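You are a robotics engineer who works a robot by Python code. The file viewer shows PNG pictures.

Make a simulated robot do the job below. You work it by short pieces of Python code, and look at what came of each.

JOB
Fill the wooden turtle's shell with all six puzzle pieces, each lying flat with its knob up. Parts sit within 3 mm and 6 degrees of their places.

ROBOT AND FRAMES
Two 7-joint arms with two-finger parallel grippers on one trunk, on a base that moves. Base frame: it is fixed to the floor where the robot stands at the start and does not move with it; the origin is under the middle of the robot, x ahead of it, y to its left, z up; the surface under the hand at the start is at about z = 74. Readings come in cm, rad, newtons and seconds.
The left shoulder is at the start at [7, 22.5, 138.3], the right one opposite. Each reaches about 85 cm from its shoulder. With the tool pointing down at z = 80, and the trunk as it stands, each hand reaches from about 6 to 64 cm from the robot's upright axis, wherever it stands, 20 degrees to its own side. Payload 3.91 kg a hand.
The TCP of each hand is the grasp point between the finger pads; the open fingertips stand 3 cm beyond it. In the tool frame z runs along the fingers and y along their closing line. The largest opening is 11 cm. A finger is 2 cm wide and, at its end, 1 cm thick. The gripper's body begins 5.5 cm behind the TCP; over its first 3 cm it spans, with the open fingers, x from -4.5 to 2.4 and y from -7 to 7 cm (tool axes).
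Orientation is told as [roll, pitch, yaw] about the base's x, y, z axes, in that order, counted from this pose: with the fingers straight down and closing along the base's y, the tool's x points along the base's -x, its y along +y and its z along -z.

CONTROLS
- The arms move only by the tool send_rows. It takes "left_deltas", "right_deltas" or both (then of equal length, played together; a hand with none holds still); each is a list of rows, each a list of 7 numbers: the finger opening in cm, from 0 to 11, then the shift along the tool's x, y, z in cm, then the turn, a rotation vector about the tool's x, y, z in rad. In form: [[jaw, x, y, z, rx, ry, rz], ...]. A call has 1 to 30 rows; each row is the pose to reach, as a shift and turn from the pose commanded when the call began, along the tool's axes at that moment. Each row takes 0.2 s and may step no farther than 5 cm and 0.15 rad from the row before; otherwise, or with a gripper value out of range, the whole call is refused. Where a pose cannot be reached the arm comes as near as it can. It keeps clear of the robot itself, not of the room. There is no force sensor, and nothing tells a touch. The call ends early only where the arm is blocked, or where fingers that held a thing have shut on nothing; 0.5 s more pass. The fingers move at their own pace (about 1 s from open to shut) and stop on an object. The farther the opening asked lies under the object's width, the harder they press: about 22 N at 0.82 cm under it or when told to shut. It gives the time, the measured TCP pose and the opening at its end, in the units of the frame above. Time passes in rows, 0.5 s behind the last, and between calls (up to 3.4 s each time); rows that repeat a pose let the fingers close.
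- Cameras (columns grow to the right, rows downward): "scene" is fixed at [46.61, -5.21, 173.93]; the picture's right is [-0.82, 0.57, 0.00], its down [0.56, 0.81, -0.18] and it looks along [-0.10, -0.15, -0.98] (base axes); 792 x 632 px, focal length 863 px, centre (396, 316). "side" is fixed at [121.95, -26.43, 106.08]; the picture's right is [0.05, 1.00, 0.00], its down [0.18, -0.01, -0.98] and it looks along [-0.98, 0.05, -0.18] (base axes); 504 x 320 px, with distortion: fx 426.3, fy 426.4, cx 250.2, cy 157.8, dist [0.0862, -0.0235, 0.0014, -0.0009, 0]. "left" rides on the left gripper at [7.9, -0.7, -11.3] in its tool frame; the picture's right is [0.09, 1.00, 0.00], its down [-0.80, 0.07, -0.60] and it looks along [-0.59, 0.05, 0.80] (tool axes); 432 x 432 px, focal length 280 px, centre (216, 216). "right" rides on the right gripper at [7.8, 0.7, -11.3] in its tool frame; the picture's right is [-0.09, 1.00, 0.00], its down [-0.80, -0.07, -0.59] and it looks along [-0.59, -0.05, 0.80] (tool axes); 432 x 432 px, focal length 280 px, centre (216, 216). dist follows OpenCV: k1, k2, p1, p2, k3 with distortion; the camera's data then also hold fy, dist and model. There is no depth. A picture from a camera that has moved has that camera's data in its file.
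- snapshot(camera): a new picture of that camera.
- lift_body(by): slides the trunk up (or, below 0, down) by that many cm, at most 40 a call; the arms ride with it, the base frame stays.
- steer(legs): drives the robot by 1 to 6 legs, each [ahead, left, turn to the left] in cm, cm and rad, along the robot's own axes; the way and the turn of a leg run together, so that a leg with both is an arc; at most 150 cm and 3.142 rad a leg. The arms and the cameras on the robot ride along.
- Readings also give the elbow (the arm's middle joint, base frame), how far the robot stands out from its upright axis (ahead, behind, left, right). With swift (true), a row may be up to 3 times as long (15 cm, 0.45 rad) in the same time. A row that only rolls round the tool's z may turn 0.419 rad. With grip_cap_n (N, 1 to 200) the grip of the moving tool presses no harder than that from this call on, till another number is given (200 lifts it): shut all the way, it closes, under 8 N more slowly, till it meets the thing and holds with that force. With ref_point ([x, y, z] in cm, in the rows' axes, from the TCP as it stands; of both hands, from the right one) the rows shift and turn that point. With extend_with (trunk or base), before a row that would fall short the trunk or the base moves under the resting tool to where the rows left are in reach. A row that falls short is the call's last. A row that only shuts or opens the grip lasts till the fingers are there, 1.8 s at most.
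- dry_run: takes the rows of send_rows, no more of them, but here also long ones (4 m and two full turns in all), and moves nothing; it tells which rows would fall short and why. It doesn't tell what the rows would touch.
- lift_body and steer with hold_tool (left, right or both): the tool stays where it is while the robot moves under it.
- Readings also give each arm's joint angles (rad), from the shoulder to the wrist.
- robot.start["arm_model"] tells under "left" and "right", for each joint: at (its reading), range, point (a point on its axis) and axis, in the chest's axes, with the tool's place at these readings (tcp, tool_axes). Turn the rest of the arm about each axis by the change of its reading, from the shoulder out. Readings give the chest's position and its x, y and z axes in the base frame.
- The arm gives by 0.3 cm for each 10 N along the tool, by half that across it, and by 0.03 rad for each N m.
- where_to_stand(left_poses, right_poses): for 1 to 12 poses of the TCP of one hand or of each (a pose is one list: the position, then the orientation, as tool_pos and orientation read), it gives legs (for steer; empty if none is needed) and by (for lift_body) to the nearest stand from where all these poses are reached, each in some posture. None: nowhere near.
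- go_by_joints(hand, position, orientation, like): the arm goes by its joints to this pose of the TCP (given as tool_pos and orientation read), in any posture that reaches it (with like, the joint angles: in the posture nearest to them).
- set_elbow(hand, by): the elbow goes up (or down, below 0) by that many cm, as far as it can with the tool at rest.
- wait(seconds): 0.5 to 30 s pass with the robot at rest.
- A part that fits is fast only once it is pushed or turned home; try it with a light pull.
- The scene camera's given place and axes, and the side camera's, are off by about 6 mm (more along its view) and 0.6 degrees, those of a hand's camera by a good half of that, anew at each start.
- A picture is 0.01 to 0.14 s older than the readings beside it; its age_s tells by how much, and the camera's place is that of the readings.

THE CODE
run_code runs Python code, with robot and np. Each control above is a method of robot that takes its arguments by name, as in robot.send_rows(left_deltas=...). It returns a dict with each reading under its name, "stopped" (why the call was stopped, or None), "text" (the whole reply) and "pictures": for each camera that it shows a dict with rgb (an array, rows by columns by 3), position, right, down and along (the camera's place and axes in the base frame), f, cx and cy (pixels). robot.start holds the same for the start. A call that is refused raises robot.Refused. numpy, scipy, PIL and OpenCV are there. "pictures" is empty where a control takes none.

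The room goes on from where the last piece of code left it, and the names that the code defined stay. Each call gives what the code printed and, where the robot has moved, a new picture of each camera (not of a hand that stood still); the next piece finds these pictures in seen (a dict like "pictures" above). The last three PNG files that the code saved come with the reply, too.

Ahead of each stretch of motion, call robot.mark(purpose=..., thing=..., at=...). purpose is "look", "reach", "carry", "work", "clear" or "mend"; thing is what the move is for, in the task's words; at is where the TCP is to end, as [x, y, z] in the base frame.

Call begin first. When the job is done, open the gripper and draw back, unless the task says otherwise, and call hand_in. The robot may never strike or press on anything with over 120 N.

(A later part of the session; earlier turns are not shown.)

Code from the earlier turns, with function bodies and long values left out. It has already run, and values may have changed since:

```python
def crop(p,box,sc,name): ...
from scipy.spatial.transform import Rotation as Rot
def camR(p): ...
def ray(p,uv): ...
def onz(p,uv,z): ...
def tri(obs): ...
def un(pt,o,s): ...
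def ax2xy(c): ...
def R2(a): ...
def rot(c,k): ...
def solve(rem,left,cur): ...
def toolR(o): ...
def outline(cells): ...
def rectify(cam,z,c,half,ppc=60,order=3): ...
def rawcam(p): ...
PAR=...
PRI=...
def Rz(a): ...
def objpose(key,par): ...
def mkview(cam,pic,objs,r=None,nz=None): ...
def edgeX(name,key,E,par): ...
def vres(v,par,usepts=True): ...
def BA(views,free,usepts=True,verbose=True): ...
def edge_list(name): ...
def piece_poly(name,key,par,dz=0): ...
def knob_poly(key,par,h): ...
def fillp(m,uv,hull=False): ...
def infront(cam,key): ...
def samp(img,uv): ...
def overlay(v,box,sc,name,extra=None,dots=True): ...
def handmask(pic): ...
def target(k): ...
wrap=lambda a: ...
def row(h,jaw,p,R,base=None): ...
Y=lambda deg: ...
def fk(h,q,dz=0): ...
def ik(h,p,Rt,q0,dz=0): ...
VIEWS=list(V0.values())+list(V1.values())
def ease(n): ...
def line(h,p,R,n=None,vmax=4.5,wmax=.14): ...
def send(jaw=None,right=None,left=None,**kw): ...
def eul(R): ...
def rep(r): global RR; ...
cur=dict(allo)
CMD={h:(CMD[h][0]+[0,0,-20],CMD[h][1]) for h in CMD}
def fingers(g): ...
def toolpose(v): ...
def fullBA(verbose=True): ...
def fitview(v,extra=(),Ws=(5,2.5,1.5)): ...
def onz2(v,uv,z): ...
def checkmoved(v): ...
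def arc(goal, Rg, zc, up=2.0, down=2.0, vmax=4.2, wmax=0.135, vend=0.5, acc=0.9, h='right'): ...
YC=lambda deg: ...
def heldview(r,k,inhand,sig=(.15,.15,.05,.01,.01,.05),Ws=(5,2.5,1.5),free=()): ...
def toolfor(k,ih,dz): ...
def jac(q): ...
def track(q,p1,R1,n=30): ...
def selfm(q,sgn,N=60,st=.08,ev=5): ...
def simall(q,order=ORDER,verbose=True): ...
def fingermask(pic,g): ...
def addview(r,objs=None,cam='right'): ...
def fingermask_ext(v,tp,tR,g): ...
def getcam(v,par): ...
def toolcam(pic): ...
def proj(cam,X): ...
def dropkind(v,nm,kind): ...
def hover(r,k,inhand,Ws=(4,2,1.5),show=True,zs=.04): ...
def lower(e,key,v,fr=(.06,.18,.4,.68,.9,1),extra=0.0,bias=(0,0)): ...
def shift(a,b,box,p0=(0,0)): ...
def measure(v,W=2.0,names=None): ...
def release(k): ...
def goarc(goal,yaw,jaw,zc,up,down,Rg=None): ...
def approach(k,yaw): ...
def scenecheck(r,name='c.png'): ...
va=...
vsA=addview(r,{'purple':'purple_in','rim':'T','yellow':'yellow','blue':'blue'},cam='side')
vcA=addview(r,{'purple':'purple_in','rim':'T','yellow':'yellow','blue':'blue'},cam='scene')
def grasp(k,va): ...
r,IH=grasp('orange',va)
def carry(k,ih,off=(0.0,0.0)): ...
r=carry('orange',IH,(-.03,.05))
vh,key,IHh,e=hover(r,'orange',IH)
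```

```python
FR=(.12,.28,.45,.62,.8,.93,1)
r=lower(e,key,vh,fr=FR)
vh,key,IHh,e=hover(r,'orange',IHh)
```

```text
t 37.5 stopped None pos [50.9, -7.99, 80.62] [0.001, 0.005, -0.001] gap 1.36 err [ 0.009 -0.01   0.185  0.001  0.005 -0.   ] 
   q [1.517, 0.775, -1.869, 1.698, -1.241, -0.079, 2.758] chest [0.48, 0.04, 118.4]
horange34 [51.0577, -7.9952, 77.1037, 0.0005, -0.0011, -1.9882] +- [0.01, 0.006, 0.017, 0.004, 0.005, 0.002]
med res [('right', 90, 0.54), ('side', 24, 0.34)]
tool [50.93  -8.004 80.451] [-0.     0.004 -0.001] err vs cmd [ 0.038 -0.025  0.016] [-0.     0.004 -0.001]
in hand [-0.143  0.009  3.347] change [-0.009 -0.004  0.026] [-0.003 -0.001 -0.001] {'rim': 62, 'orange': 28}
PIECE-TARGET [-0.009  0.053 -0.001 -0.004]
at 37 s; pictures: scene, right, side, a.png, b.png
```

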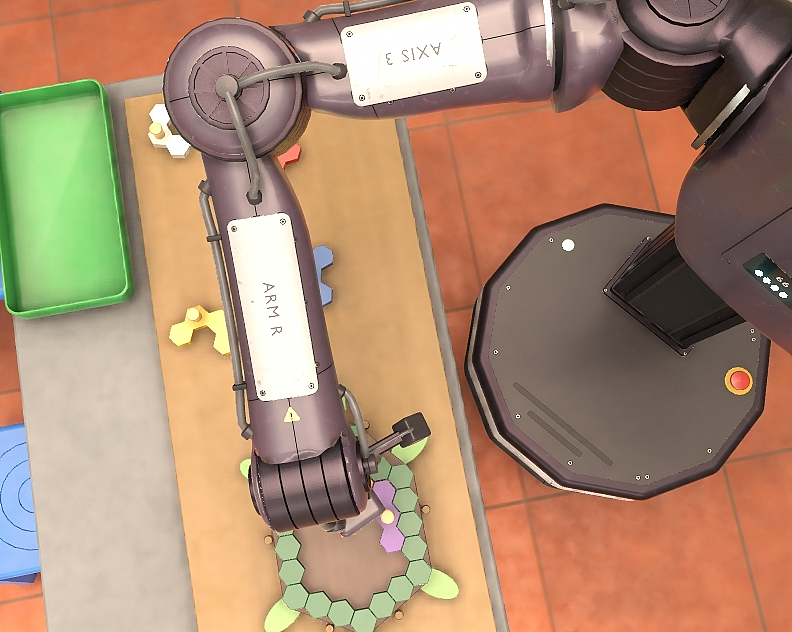

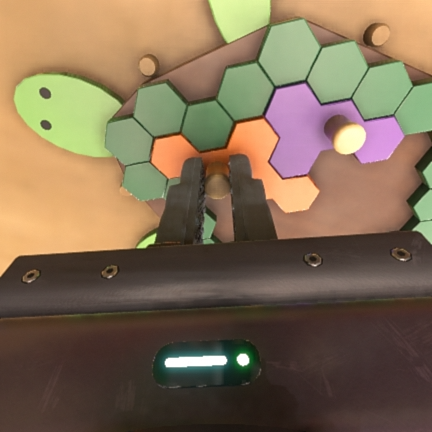

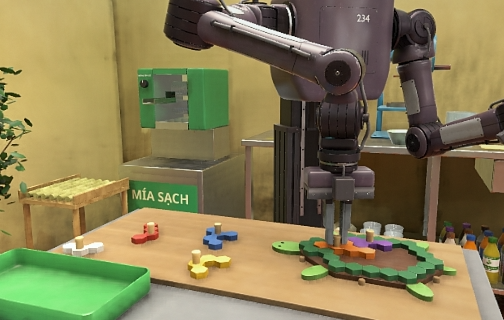

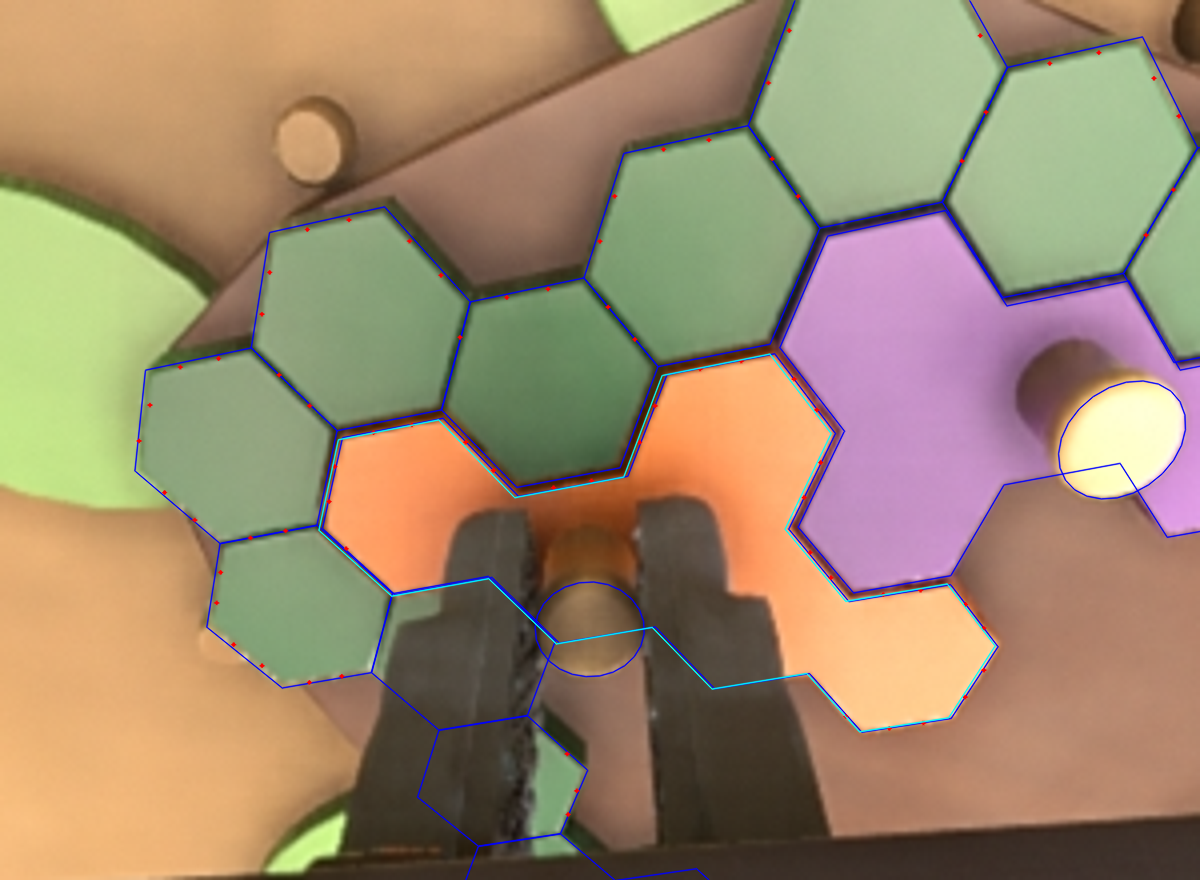

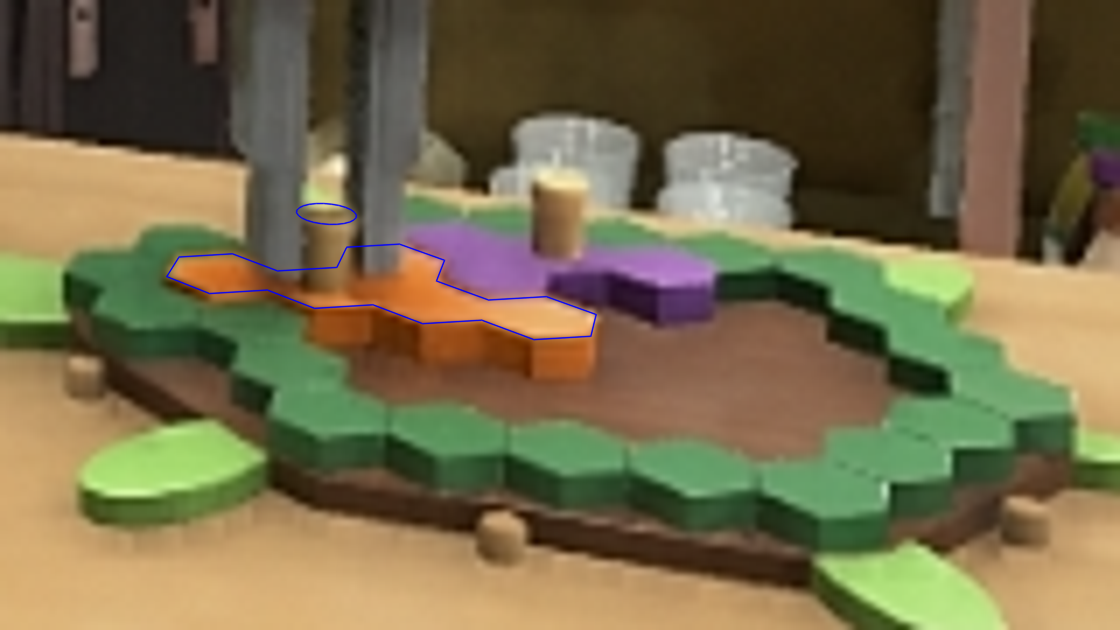

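```python
def snug(e,key,v,bias=(0,0)):
    e2=e.copy();e2[2]=0;return lower(e2,key,v,fr=(1,),bias=bias)
r=snug(e,key,vh,(0,-.02))
v=release('orange')
if abs(PAR['orange_in']-target('orange'))[:2].max()<.08:
    r,va=approach('white',44)
    scenecheck(r);
```

```text
t 38.0 stopped None pos [50.82, -7.96, 80.56] [0.002, 0.005, -0.001] gap 1.36 err [-0.08   0.093  0.125  0.002  0.005 -0.004] 
   q [1.517, 0.782, -1.869, 1.702, -1.239, -0.08, 2.754] chest [0.47, 0.05, 118.4]
t 38.8 stopped None pos [50.82, -8.13, 80.4] [0.002, 0.002, 0.003] gap 3.27 err [-0.08  -0.077 -0.035  0.002  0.002 -0.   ] 
   q [1.515, 0.782, -1.869, 1.705, -1.239, -0.086, 2.752] chest [0.47, 0.04, 118.4]
released: off target [-0.039 -0.036 -0.002]
18 every row is in reach
t 42.9 stopped None pos [46.58, -53.64, 82.62] [0.0, 0.003, 0.765] gap 3.27 err [ 0.103 -0.19  -0.063 -0.002  0.002 -0.003] 
   q [1.655, 1.693, -1.948, 1.36, -1.279, 0.047, 0.754] chest [0.44, -0.1, 118.36]
n47 [-0.0048, -0.0054, 0.0512, 0.0007, 0.0006, 0.0017] +- [0.015, 0.012, 0.024, 0.002, 0.002, 0.001]
med res [('right', 63, 0.5)]
tool [ 46.54  -53.672  82.638] [-0.     0.002  0.765] err vs cmd [ 0.063 -0.222 -0.045] [-0.001  0.001 -0.002]
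knob in tool [-0.119  0.205  6.455] {'white': 33, 'red': 30}
scene: turtle moved [-0.005 -0.01  -0.   ]
   purple [-0.022  0.022  0.004]
   orange [-0.027 -0.025 -0.002]
at 43 s; pictures: scene, right, side, b.png, a.png, c.png
```

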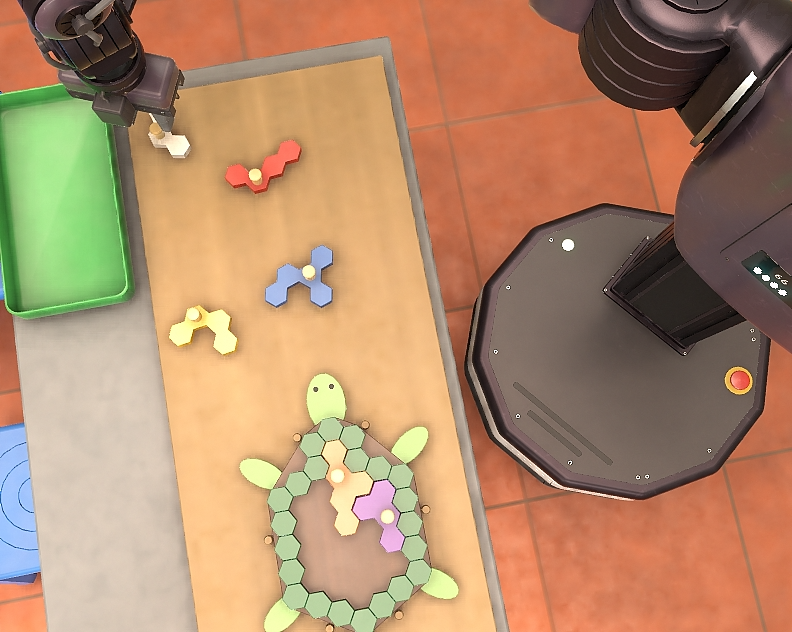

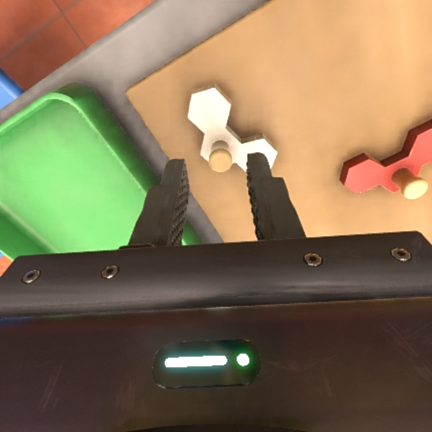

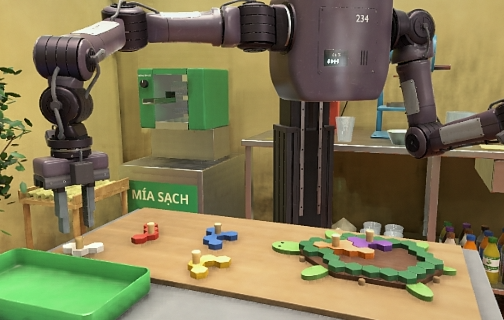

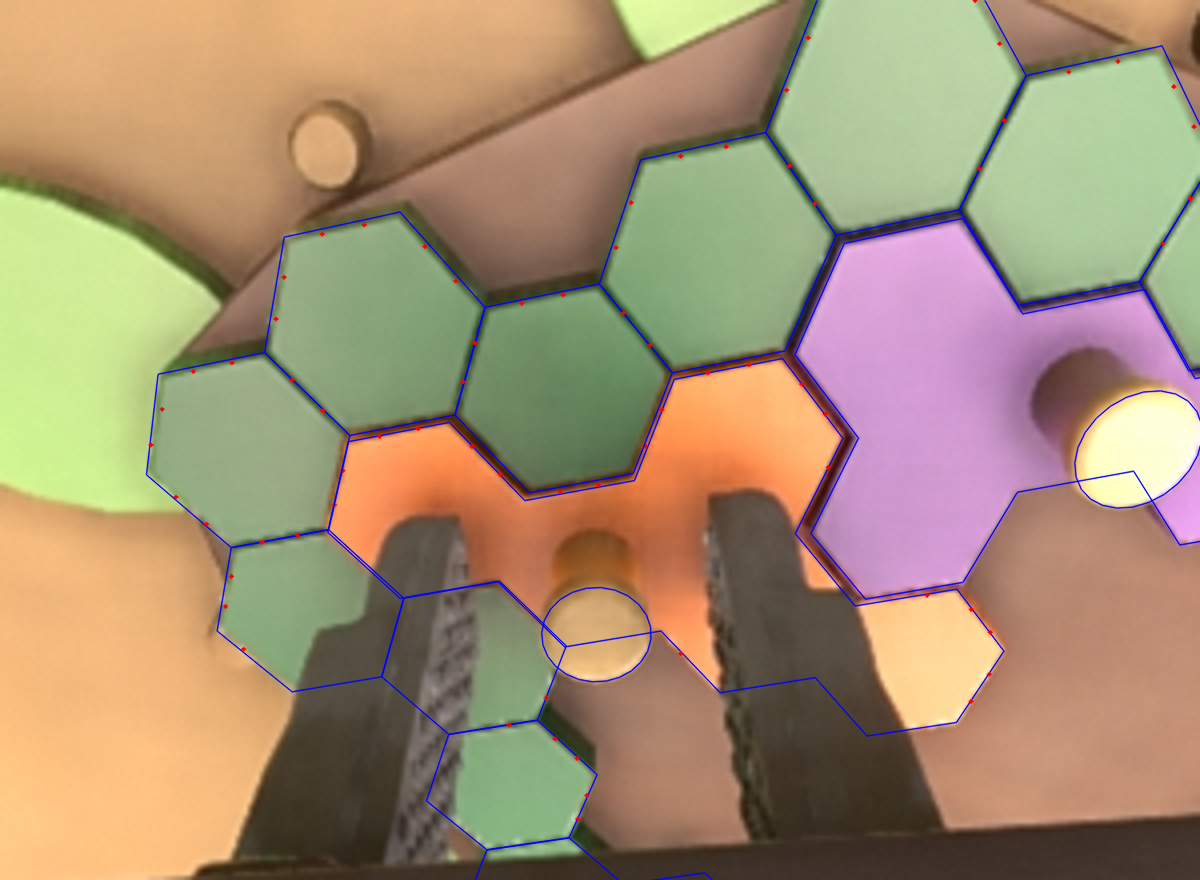

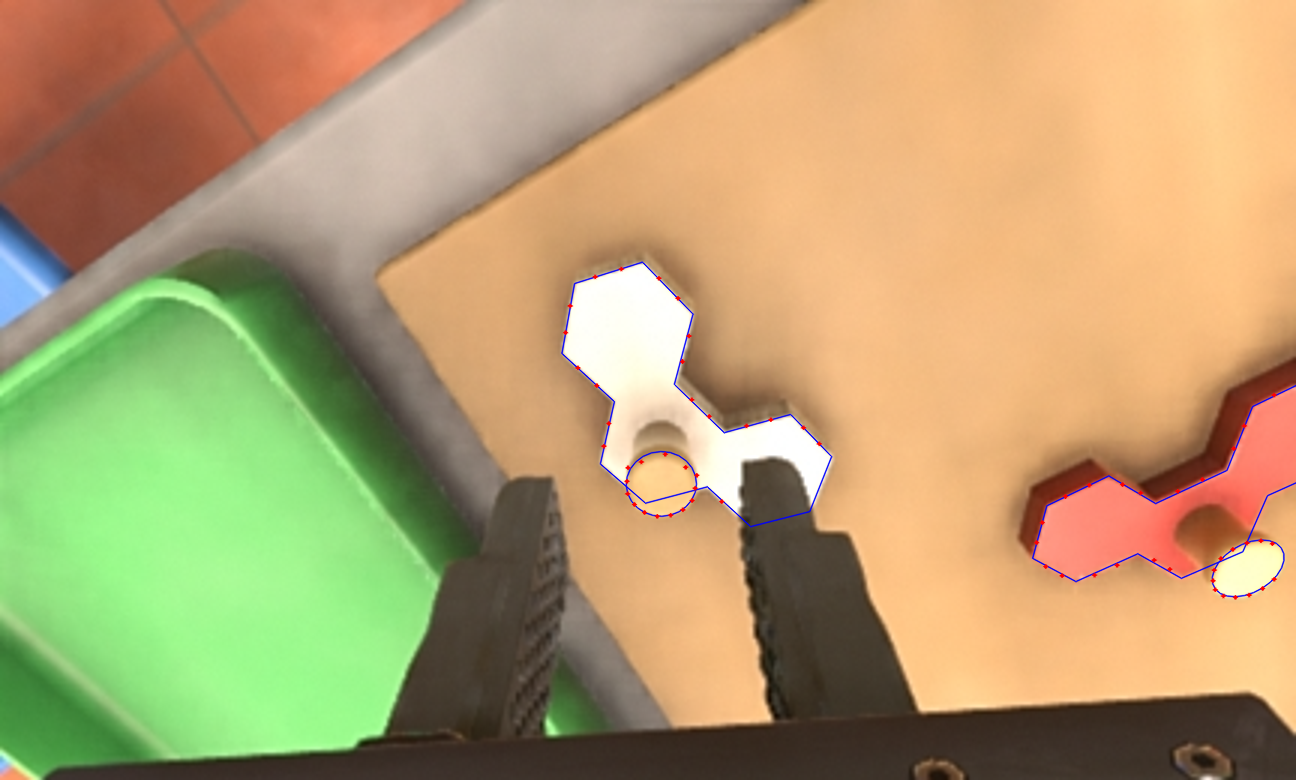

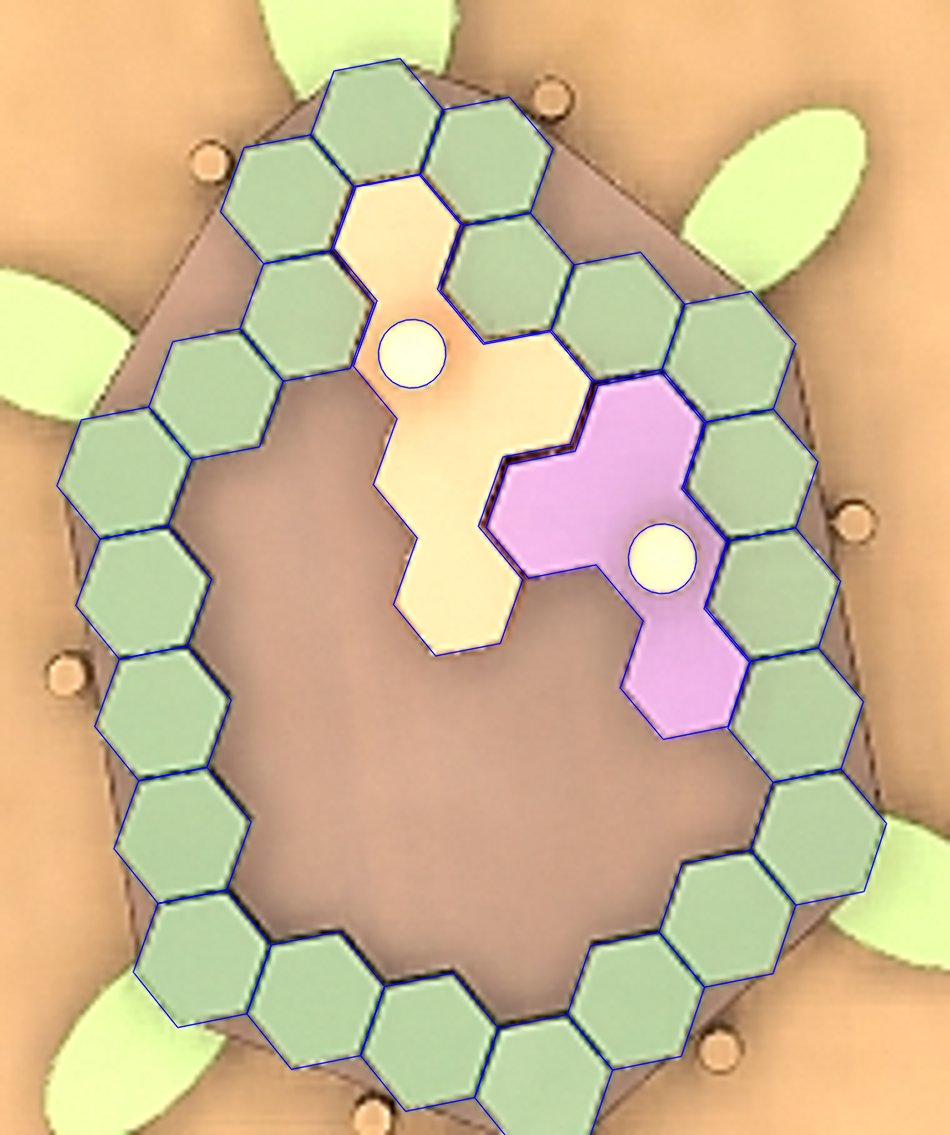

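```python
r,IH=grasp('white',va)
assert 1.1<r['right_finger_gap']<1.6
r=carry('white',IH,(-.03,.05))
vh,key,IHh,e=hover(r,'white',IH)
```

```text
t 44.0 stopped None pos [46.41, -53.4, 79.41] [0.0, 0.003, 0.765] gap 3.27 err [-0.003 -0.171 -0.223 -0.002  0.002 -0.003] 
   q [1.593, 1.653, -2.016, 1.346, -1.154, 0.086, 0.787] chest [0.44, -0.1, 118.36]
n48 [0.0807, -0.0748, -0.031, 0.001, -0.0, -0.0008] +- [0.011, 0.009, 0.023, 0.002, 0.002, 0.001]
med res [('right', 40, 0.77)]
tool [ 46.464 -53.396  79.488] [-0.     0.001  0.764] err vs cmd [ 0.05  -0.167 -0.146] [-0.001  0.    -0.004]
knob in tool [ 0.026 -0.048  3.304] {'white': 27, 'red': 13}
t 45.0 stopped None pos [46.42, -53.4, 79.52] [0.001, 0.003, 0.765] gap 1.31 err [ 0.007 -0.171 -0.113 -0.001  0.003 -0.003] 
   q [1.592, 1.653, -2.018, 1.342, -1.155, 0.089, 0.785] chest [0.44, -0.09, 118.36]
in hand [-0.073  0.02   3.288] turned [-0.002 -0.001  0.004]
[56.118 -7.441 81.893] -4.862901525850032
18 every row is in reach
t 49.1 stopped None pos [56.31, -7.31, 82.14] [0.001, 0.0, -0.081] gap 1.31 err [ 0.192  0.131  0.247  0.001 -0.     0.004] 
   q [1.611, 0.675, -1.951, 1.501, -1.213, 0.054, 2.752] chest [0.55, 0.09, 118.24]
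hwhite40 [56.3965, -7.3618, 78.8816, 0.0094, -0.0025, -3.0244] +- [0.013, 0.009, 0.026, 0.005, 0.006, 0.004]
med res [('right', 85, 0.59), ('side', 7, 0.59)]
tool [56.34  -7.419 82.107] [ 0.002  0.001 -0.083] err vs cmd [0.223 0.022 0.214] [0.002 0.001 0.002]
in hand [-0.055  0.054  3.225] change [ 0.018  0.034 -0.063] [-0.005 -0.001 -0.005] {'rim': 70, 'white': 15}
PIECE-TARGET [0.175 0.115 1.777 0.007]
at 49 s; pictures: scene, right, side, a.png, b.png
```

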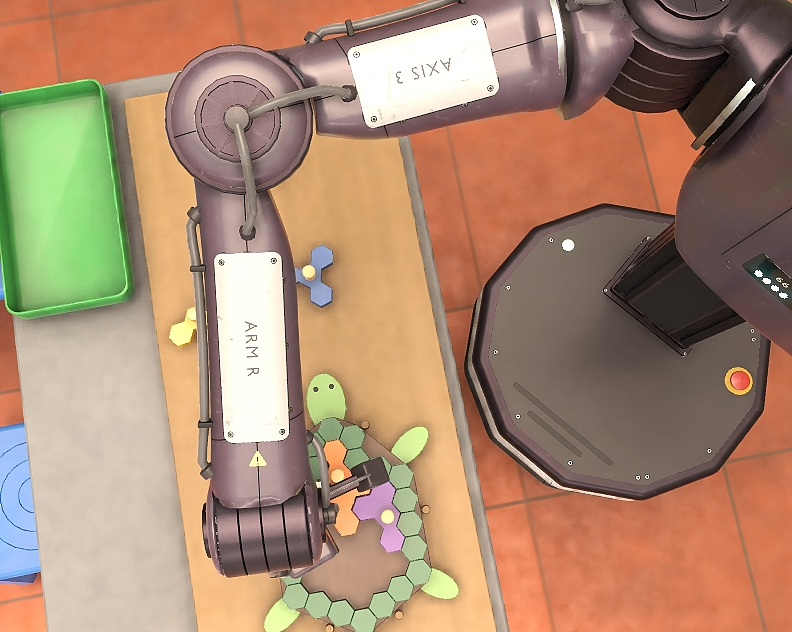

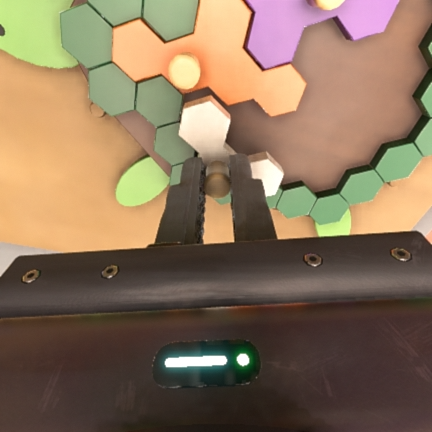

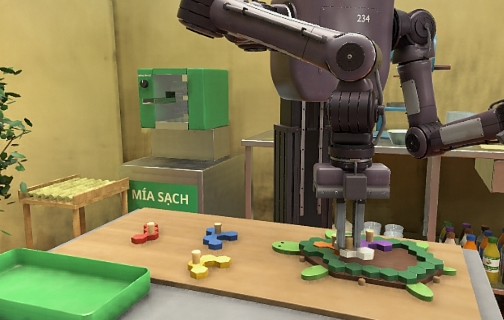

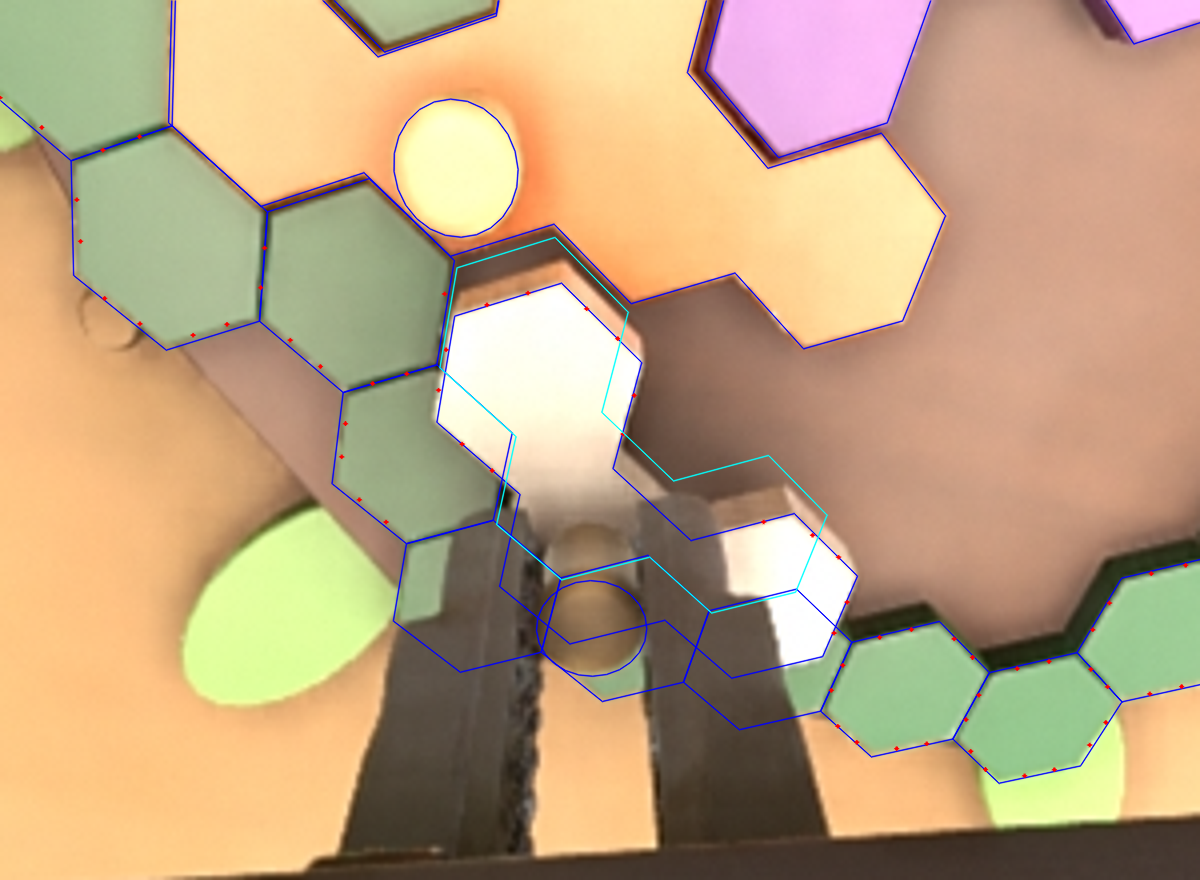

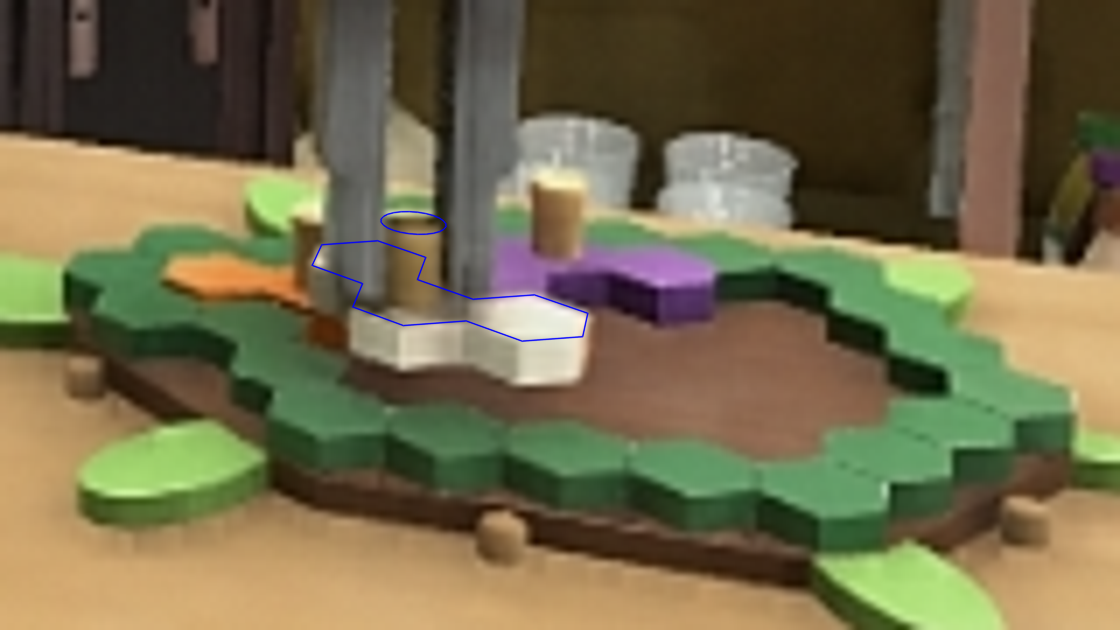

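```python
def align(k,e,key,v,ih,dz=1.25,bias=(0,0)):
    e2=e.copy();e2[2]=CMD['right'][0][2]-(PAR['zq'][0]+dz+ih[0][2])
    return lower(e2,key,v,fr=(.6,1),bias=bias)
r=align('white',e,key,vh,IH)
vh,key,IHh,e=hover(r,'white',IH)
overlay(vh,(160,80,300,210),8,'c.png')
```

```text
t 50.1 stopped None pos [55.94, -7.42, 81.78] [0.001, 0.002, -0.09] gap 1.31 err [-0.002  0.136  0.137  0.001  0.002  0.002] 
   q [1.602, 0.681, -1.951, 1.508, -1.21, 0.045, 2.763] chest [0.54, 0.08, 118.24]
hwhite42 [56.1153, -7.4697, 78.5039, 0.0095, -0.0025, -3.0354] +- [0.013, 0.009, 0.027, 0.005, 0.006, 0.004]
med res [('right', 87, 0.54), ('side', 5, 0.47)]
tool [56.046 -7.519 81.746] [ 0.003  0.001 -0.092] err vs cmd [0.104 0.037 0.103] [ 0.003  0.001 -0.   ]
in hand [-0.068  0.047  3.242] change [ 0.005  0.026 -0.046] [-0.004 -0.001 -0.003] {'rim': 72, 'white': 15}
PIECE-TARGET [-0.106  0.007  1.399 -0.004]
at 50 s; pictures: scene, right, side, a.png, b.png, c.png
```

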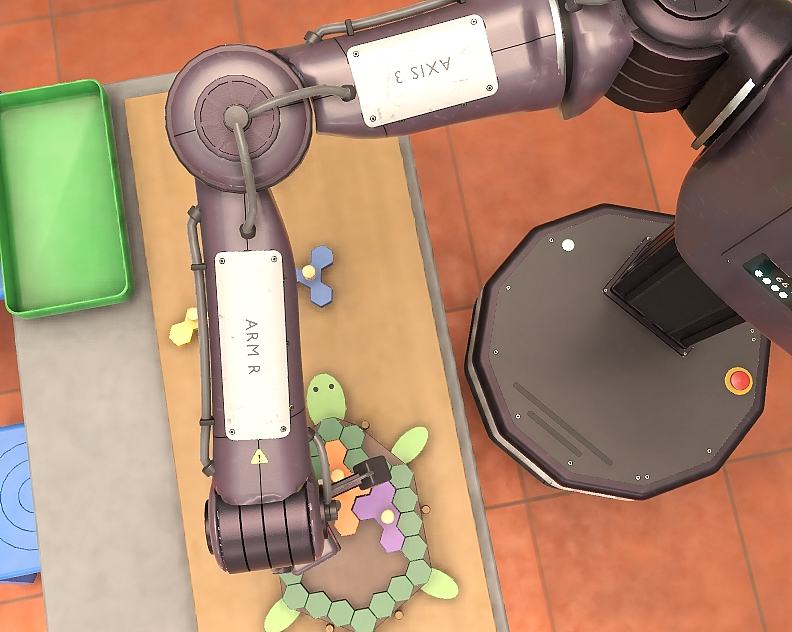

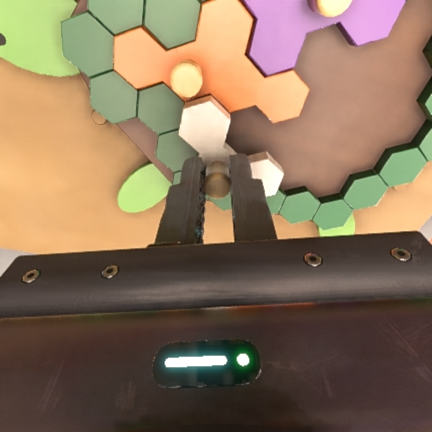

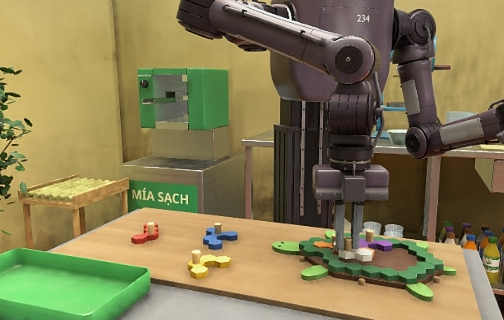

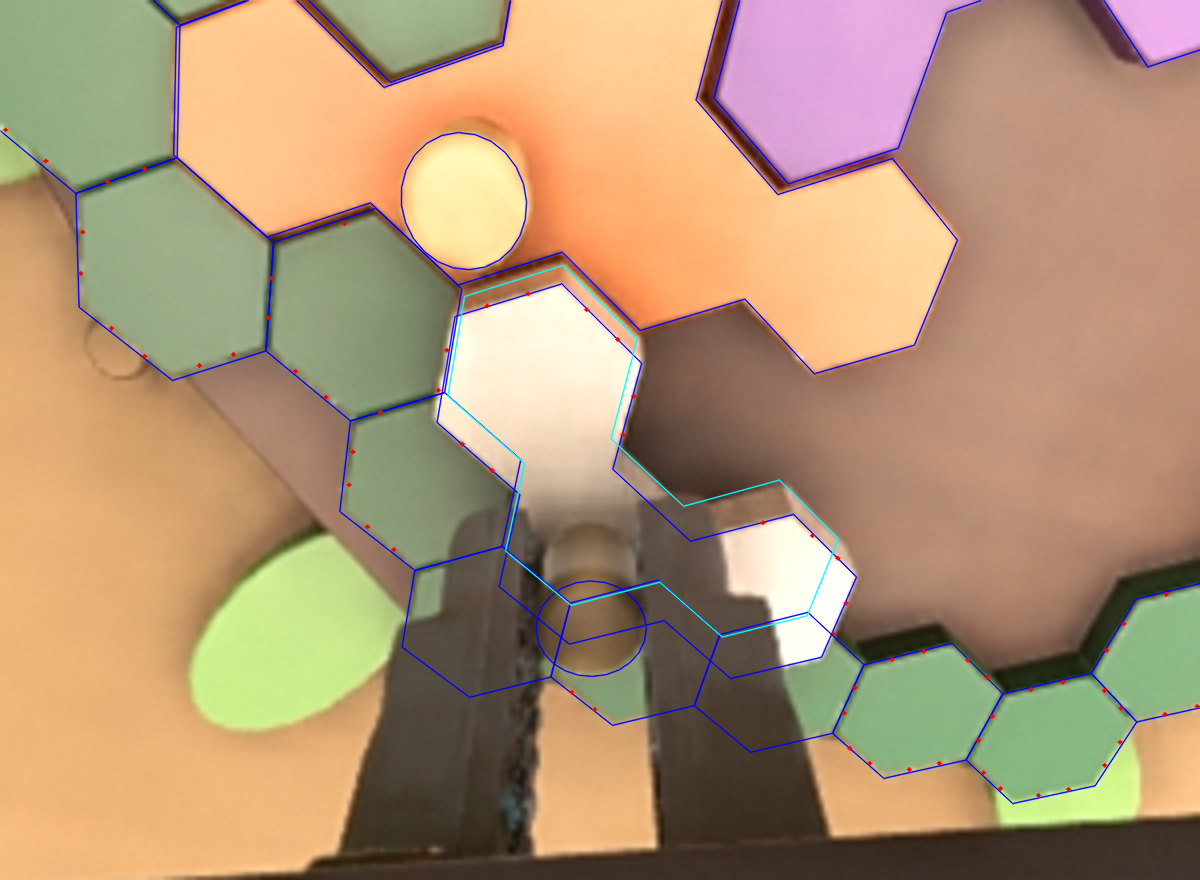

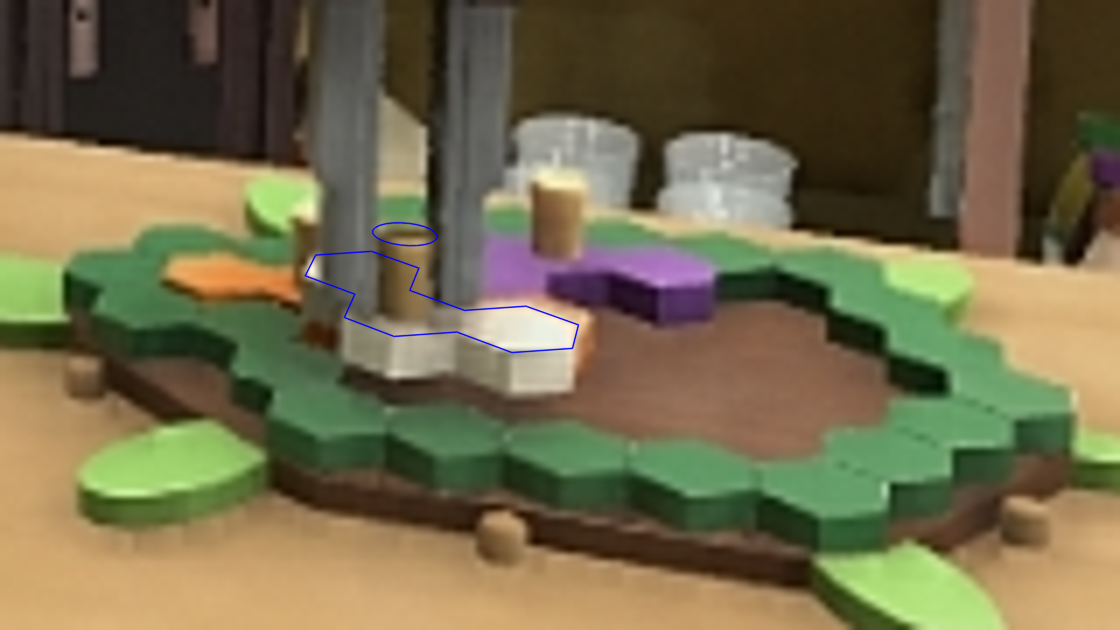

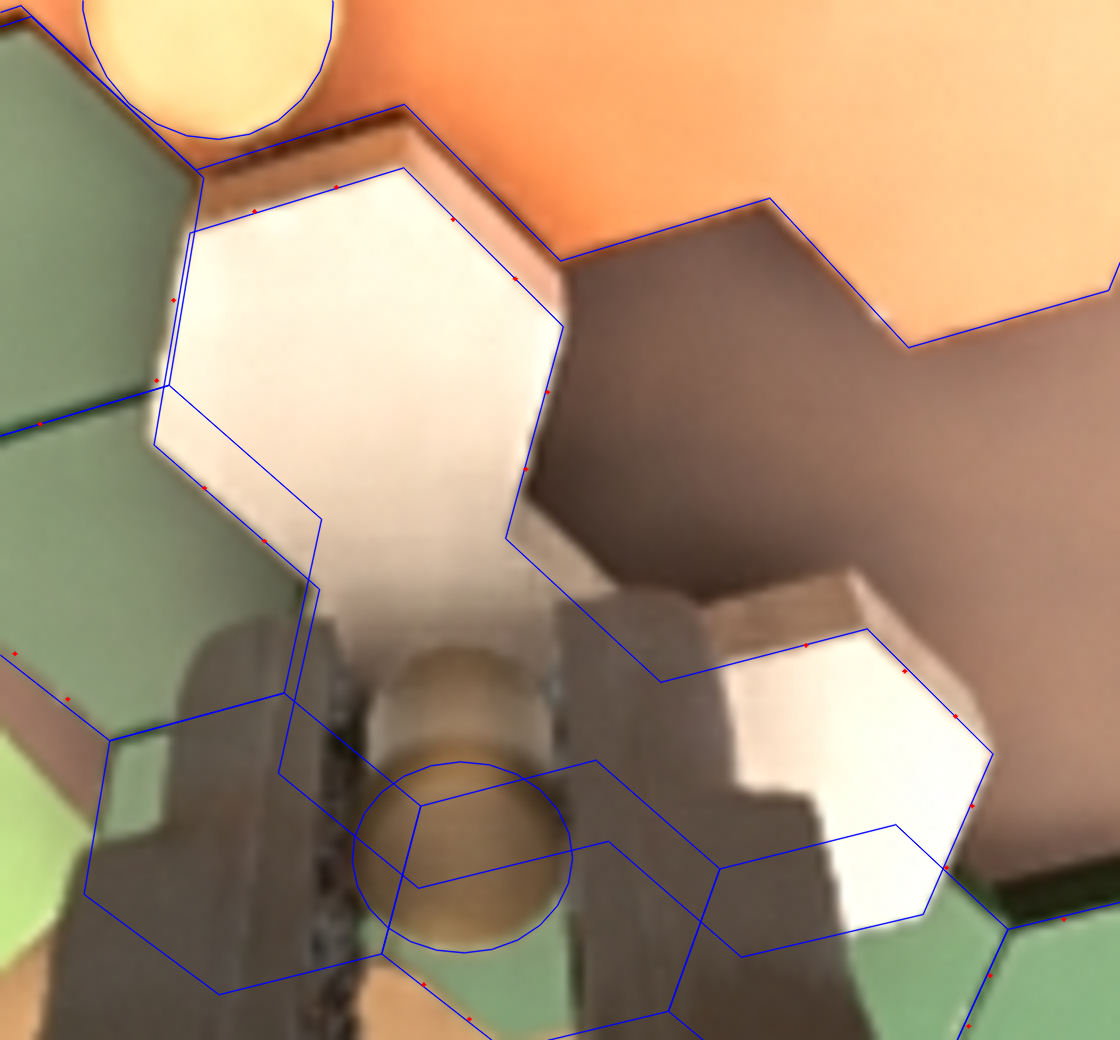

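```python
def refit(v,key,k):
    vs=VIEWS[[id(x) for x in VIEWS].index(id(v))+1]
    a=dict(v,edges={k:v['edges'][k]});b=dict(vs,edges={k:vs['edges'][k]} if k in vs['edges'] else {})
    PRI['bright']=(np.zeros(1),np.array([.5]));PRI['bside']=(np.zeros(1),np.array([.2]))
    BA([a,b],[key,'bright','bside'],usepts=False);PAR['bright']=np.zeros(1);PAR['bside']=np.zeros(1)
    tp,tR=toolpose(v);t,R=objpose(key,PAR);ih=(tR.T@(t-tp),tR.T@R)
    x=target(k);e=np.r_[PAR[key][:2]-x[:2],PAR[key][2]-PAR['zq'][0],wrap(PAR[key][5]-x[2])]
    print('REFIT in hand',ih[0],'PIECE-TARGET',e);return ih,e
IHh,e=refit(vh,key,'white')
```

```text
hwhite42 [56.1215, -7.4786, 78.4958, 0.0105, -0.0027, -3.0369] +- [0.015, 0.01, 0.03, 0.005, 0.006, 0.004]
bright [0.1894] +- [0.132]
bside [0.0436] +- [0.167]
med res [('right', 15, 0.46), ('side', 5, 0.54)]
REFIT in hand [-0.075  0.038  3.25 ] PIECE-TARGET [-0.1   -0.002  1.391 -0.006]
at 50 s; pictures: none, as the robot has not moved
```

```python
def seat(e,key,v,ih,bias=(0,0)):
    e2=e.copy();e2[2]=CMD['right'][0][2]-(PAR['zq'][0]+ih[0][2])
    return lower(e2,key,v,fr=(.04,.14,.32,.55,.78,.93,1),bias=bias)
r=seat(e,key,vh,IH,(0,.05))
vh,key,IHh,e=hover(r,'white',IH)
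IHh,e=refit(vh,key,'white')
```

```text
t 52.1 stopped None pos [55.99, -7.52, 80.43] [0.001, 0.002, -0.09] gap 1.31 err [-0.053 -0.016  0.037  0.001  0.002 -0.004] 
   q [1.595, 0.663, -1.988, 1.489, -1.168, 0.051, 2.763] chest [0.41, -0.03, 118.25]
hwhite44 [56.1788, -7.4862, 77.135, 0.0108, -0.0034, -3.0331] +- [0.013, 0.009, 0.025, 0.005, 0.006, 0.004]
med res [('right', 78, 0.69), ('side', 7, 0.37)]
tool [56.111 -7.536 80.362] [ 0.003  0.    -0.091] err vs cmd [ 0.068 -0.031 -0.031] [ 0.003  0.    -0.005]
in hand [-0.064  0.046  3.227] change [ 0.009  0.026 -0.061] [-0.006 -0.001 -0.005] {'rim': 63, 'white': 15}
PIECE-TARGET [-0.043 -0.009  0.03  -0.002]
hwhite44 [56.1838, -7.4913, 77.1295, 0.0112, -0.0034, -3.0341] +- [0.014, 0.01, 0.027, 0.005, 0.006, 0.004]
bright [0.1164] +- [0.127]
bside [0.0127] +- [0.146]
med res [('right', 15, 0.53), ('side', 7, 0.42)]
REFIT in hand [-0.069  0.042  3.232] PIECE-TARGET [-0.038 -0.014  0.024 -0.003]
at 52 s; pictures: scene, right, side, a.png, b.png
```

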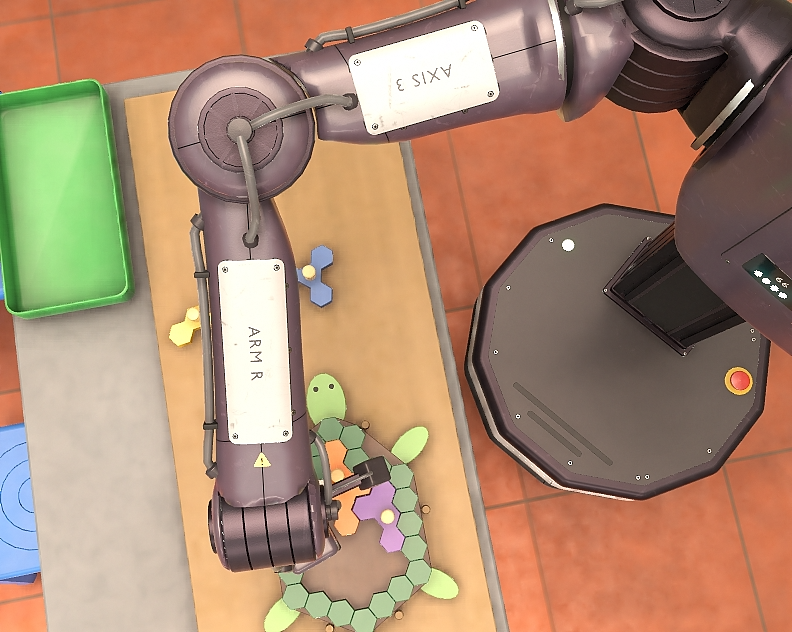

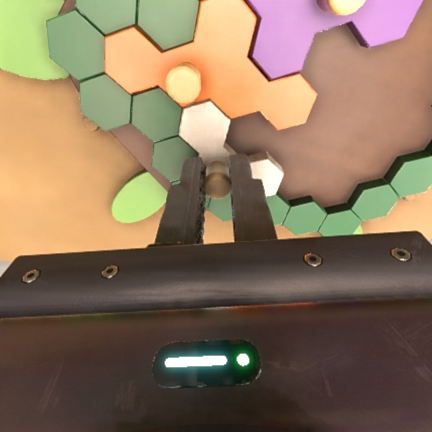

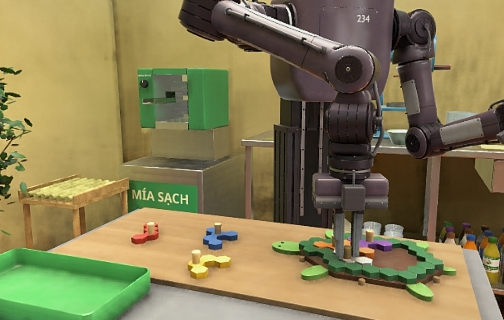

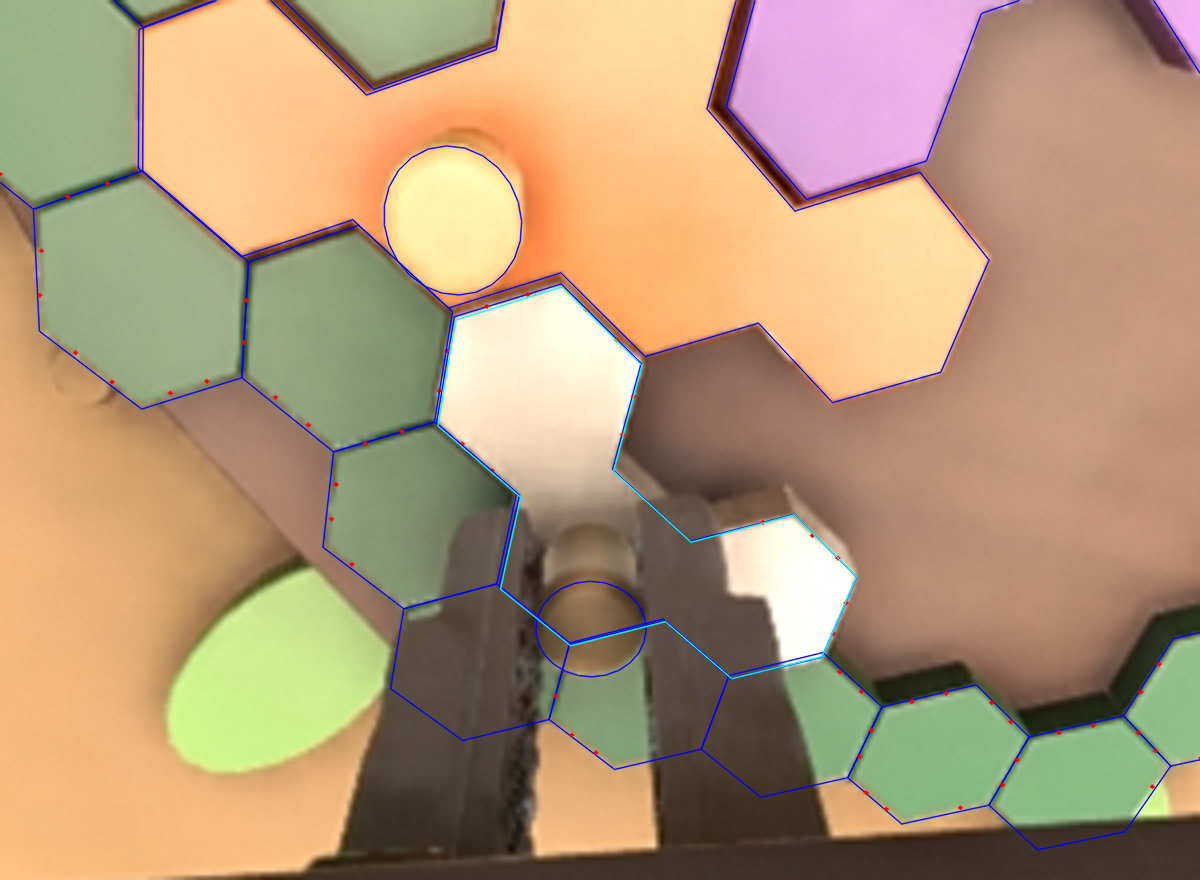

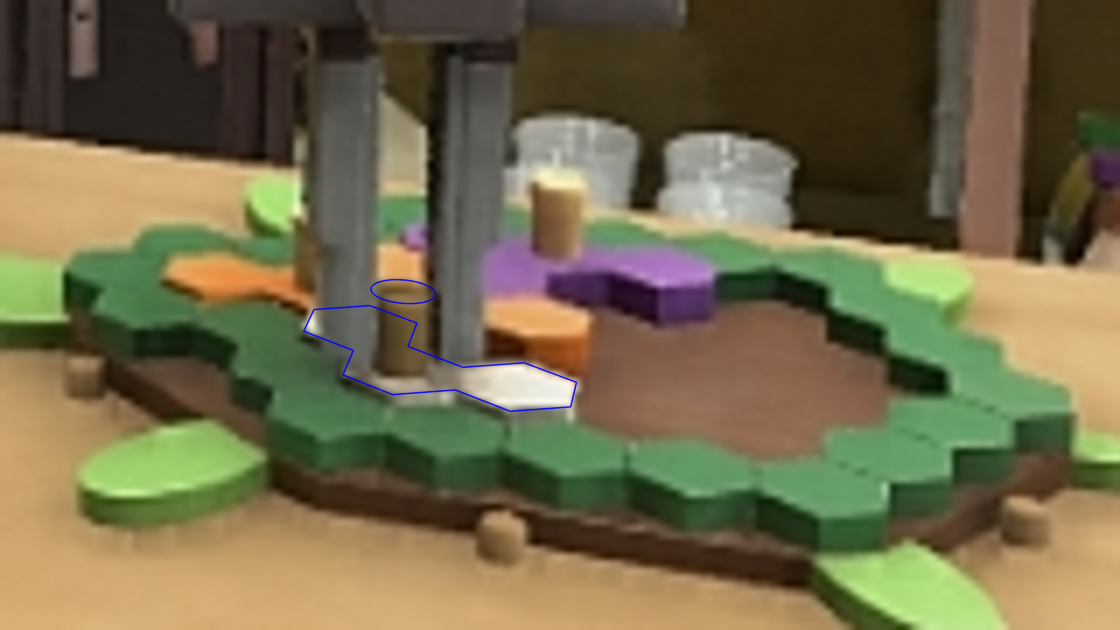

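```python
v=release('white')
if abs(PAR['white_in']-target('white'))[:2].max()<.08:
    r,va=approach('red',48)
    scenecheck(r);
```

```text
t 52.9 stopped None pos [56.22, -7.39, 80.44] [0.002, 0.001, -0.083] gap 3.22 err [0.177 0.114 0.047 0.002 0.001 0.003] 
   q [1.597, 0.661, -1.988, 1.487, -1.168, 0.052, 2.754] chest [0.41, -0.03, 118.25]
released: off target [-0.023  0.031  0.002]
16 every row is in reach
t 56.5 stopped None pos [39.84, -42.16, 82.53] [0.006, -0.002, 0.841] gap 3.22 err [-0.063 -0.061 -0.153  0.005  0.003  0.003] 
   q [1.471, 1.871, -1.817, 1.927, -1.239, -0.086, 1.037] chest [0.43, -0.07, 118.5]
n57 [0.0737, 0.0256, 0.0594, 0.0, -0.001, 0.0012] +- [0.014, 0.011, 0.025, 0.002, 0.002, 0.001]
med res [('right', 49, 0.51)]
tool [ 39.869 -42.255  82.601] [ 0.005 -0.001  0.842] err vs cmd [-0.034 -0.156 -0.082] [0.004 0.002 0.004]
knob in tool [-0.13   0.049  6.418] {'red': 45, 'blue': 4}
scene: turtle moved [-0.008 -0.009 -0.   ]
   white [-0.013  0.034  0.009]
   purple [-0.022  0.019  0.004]
   orange [-0.029 -0.024 -0.002]
at 56 s; pictures: scene, right, side, b.png, a.png, c.png
```

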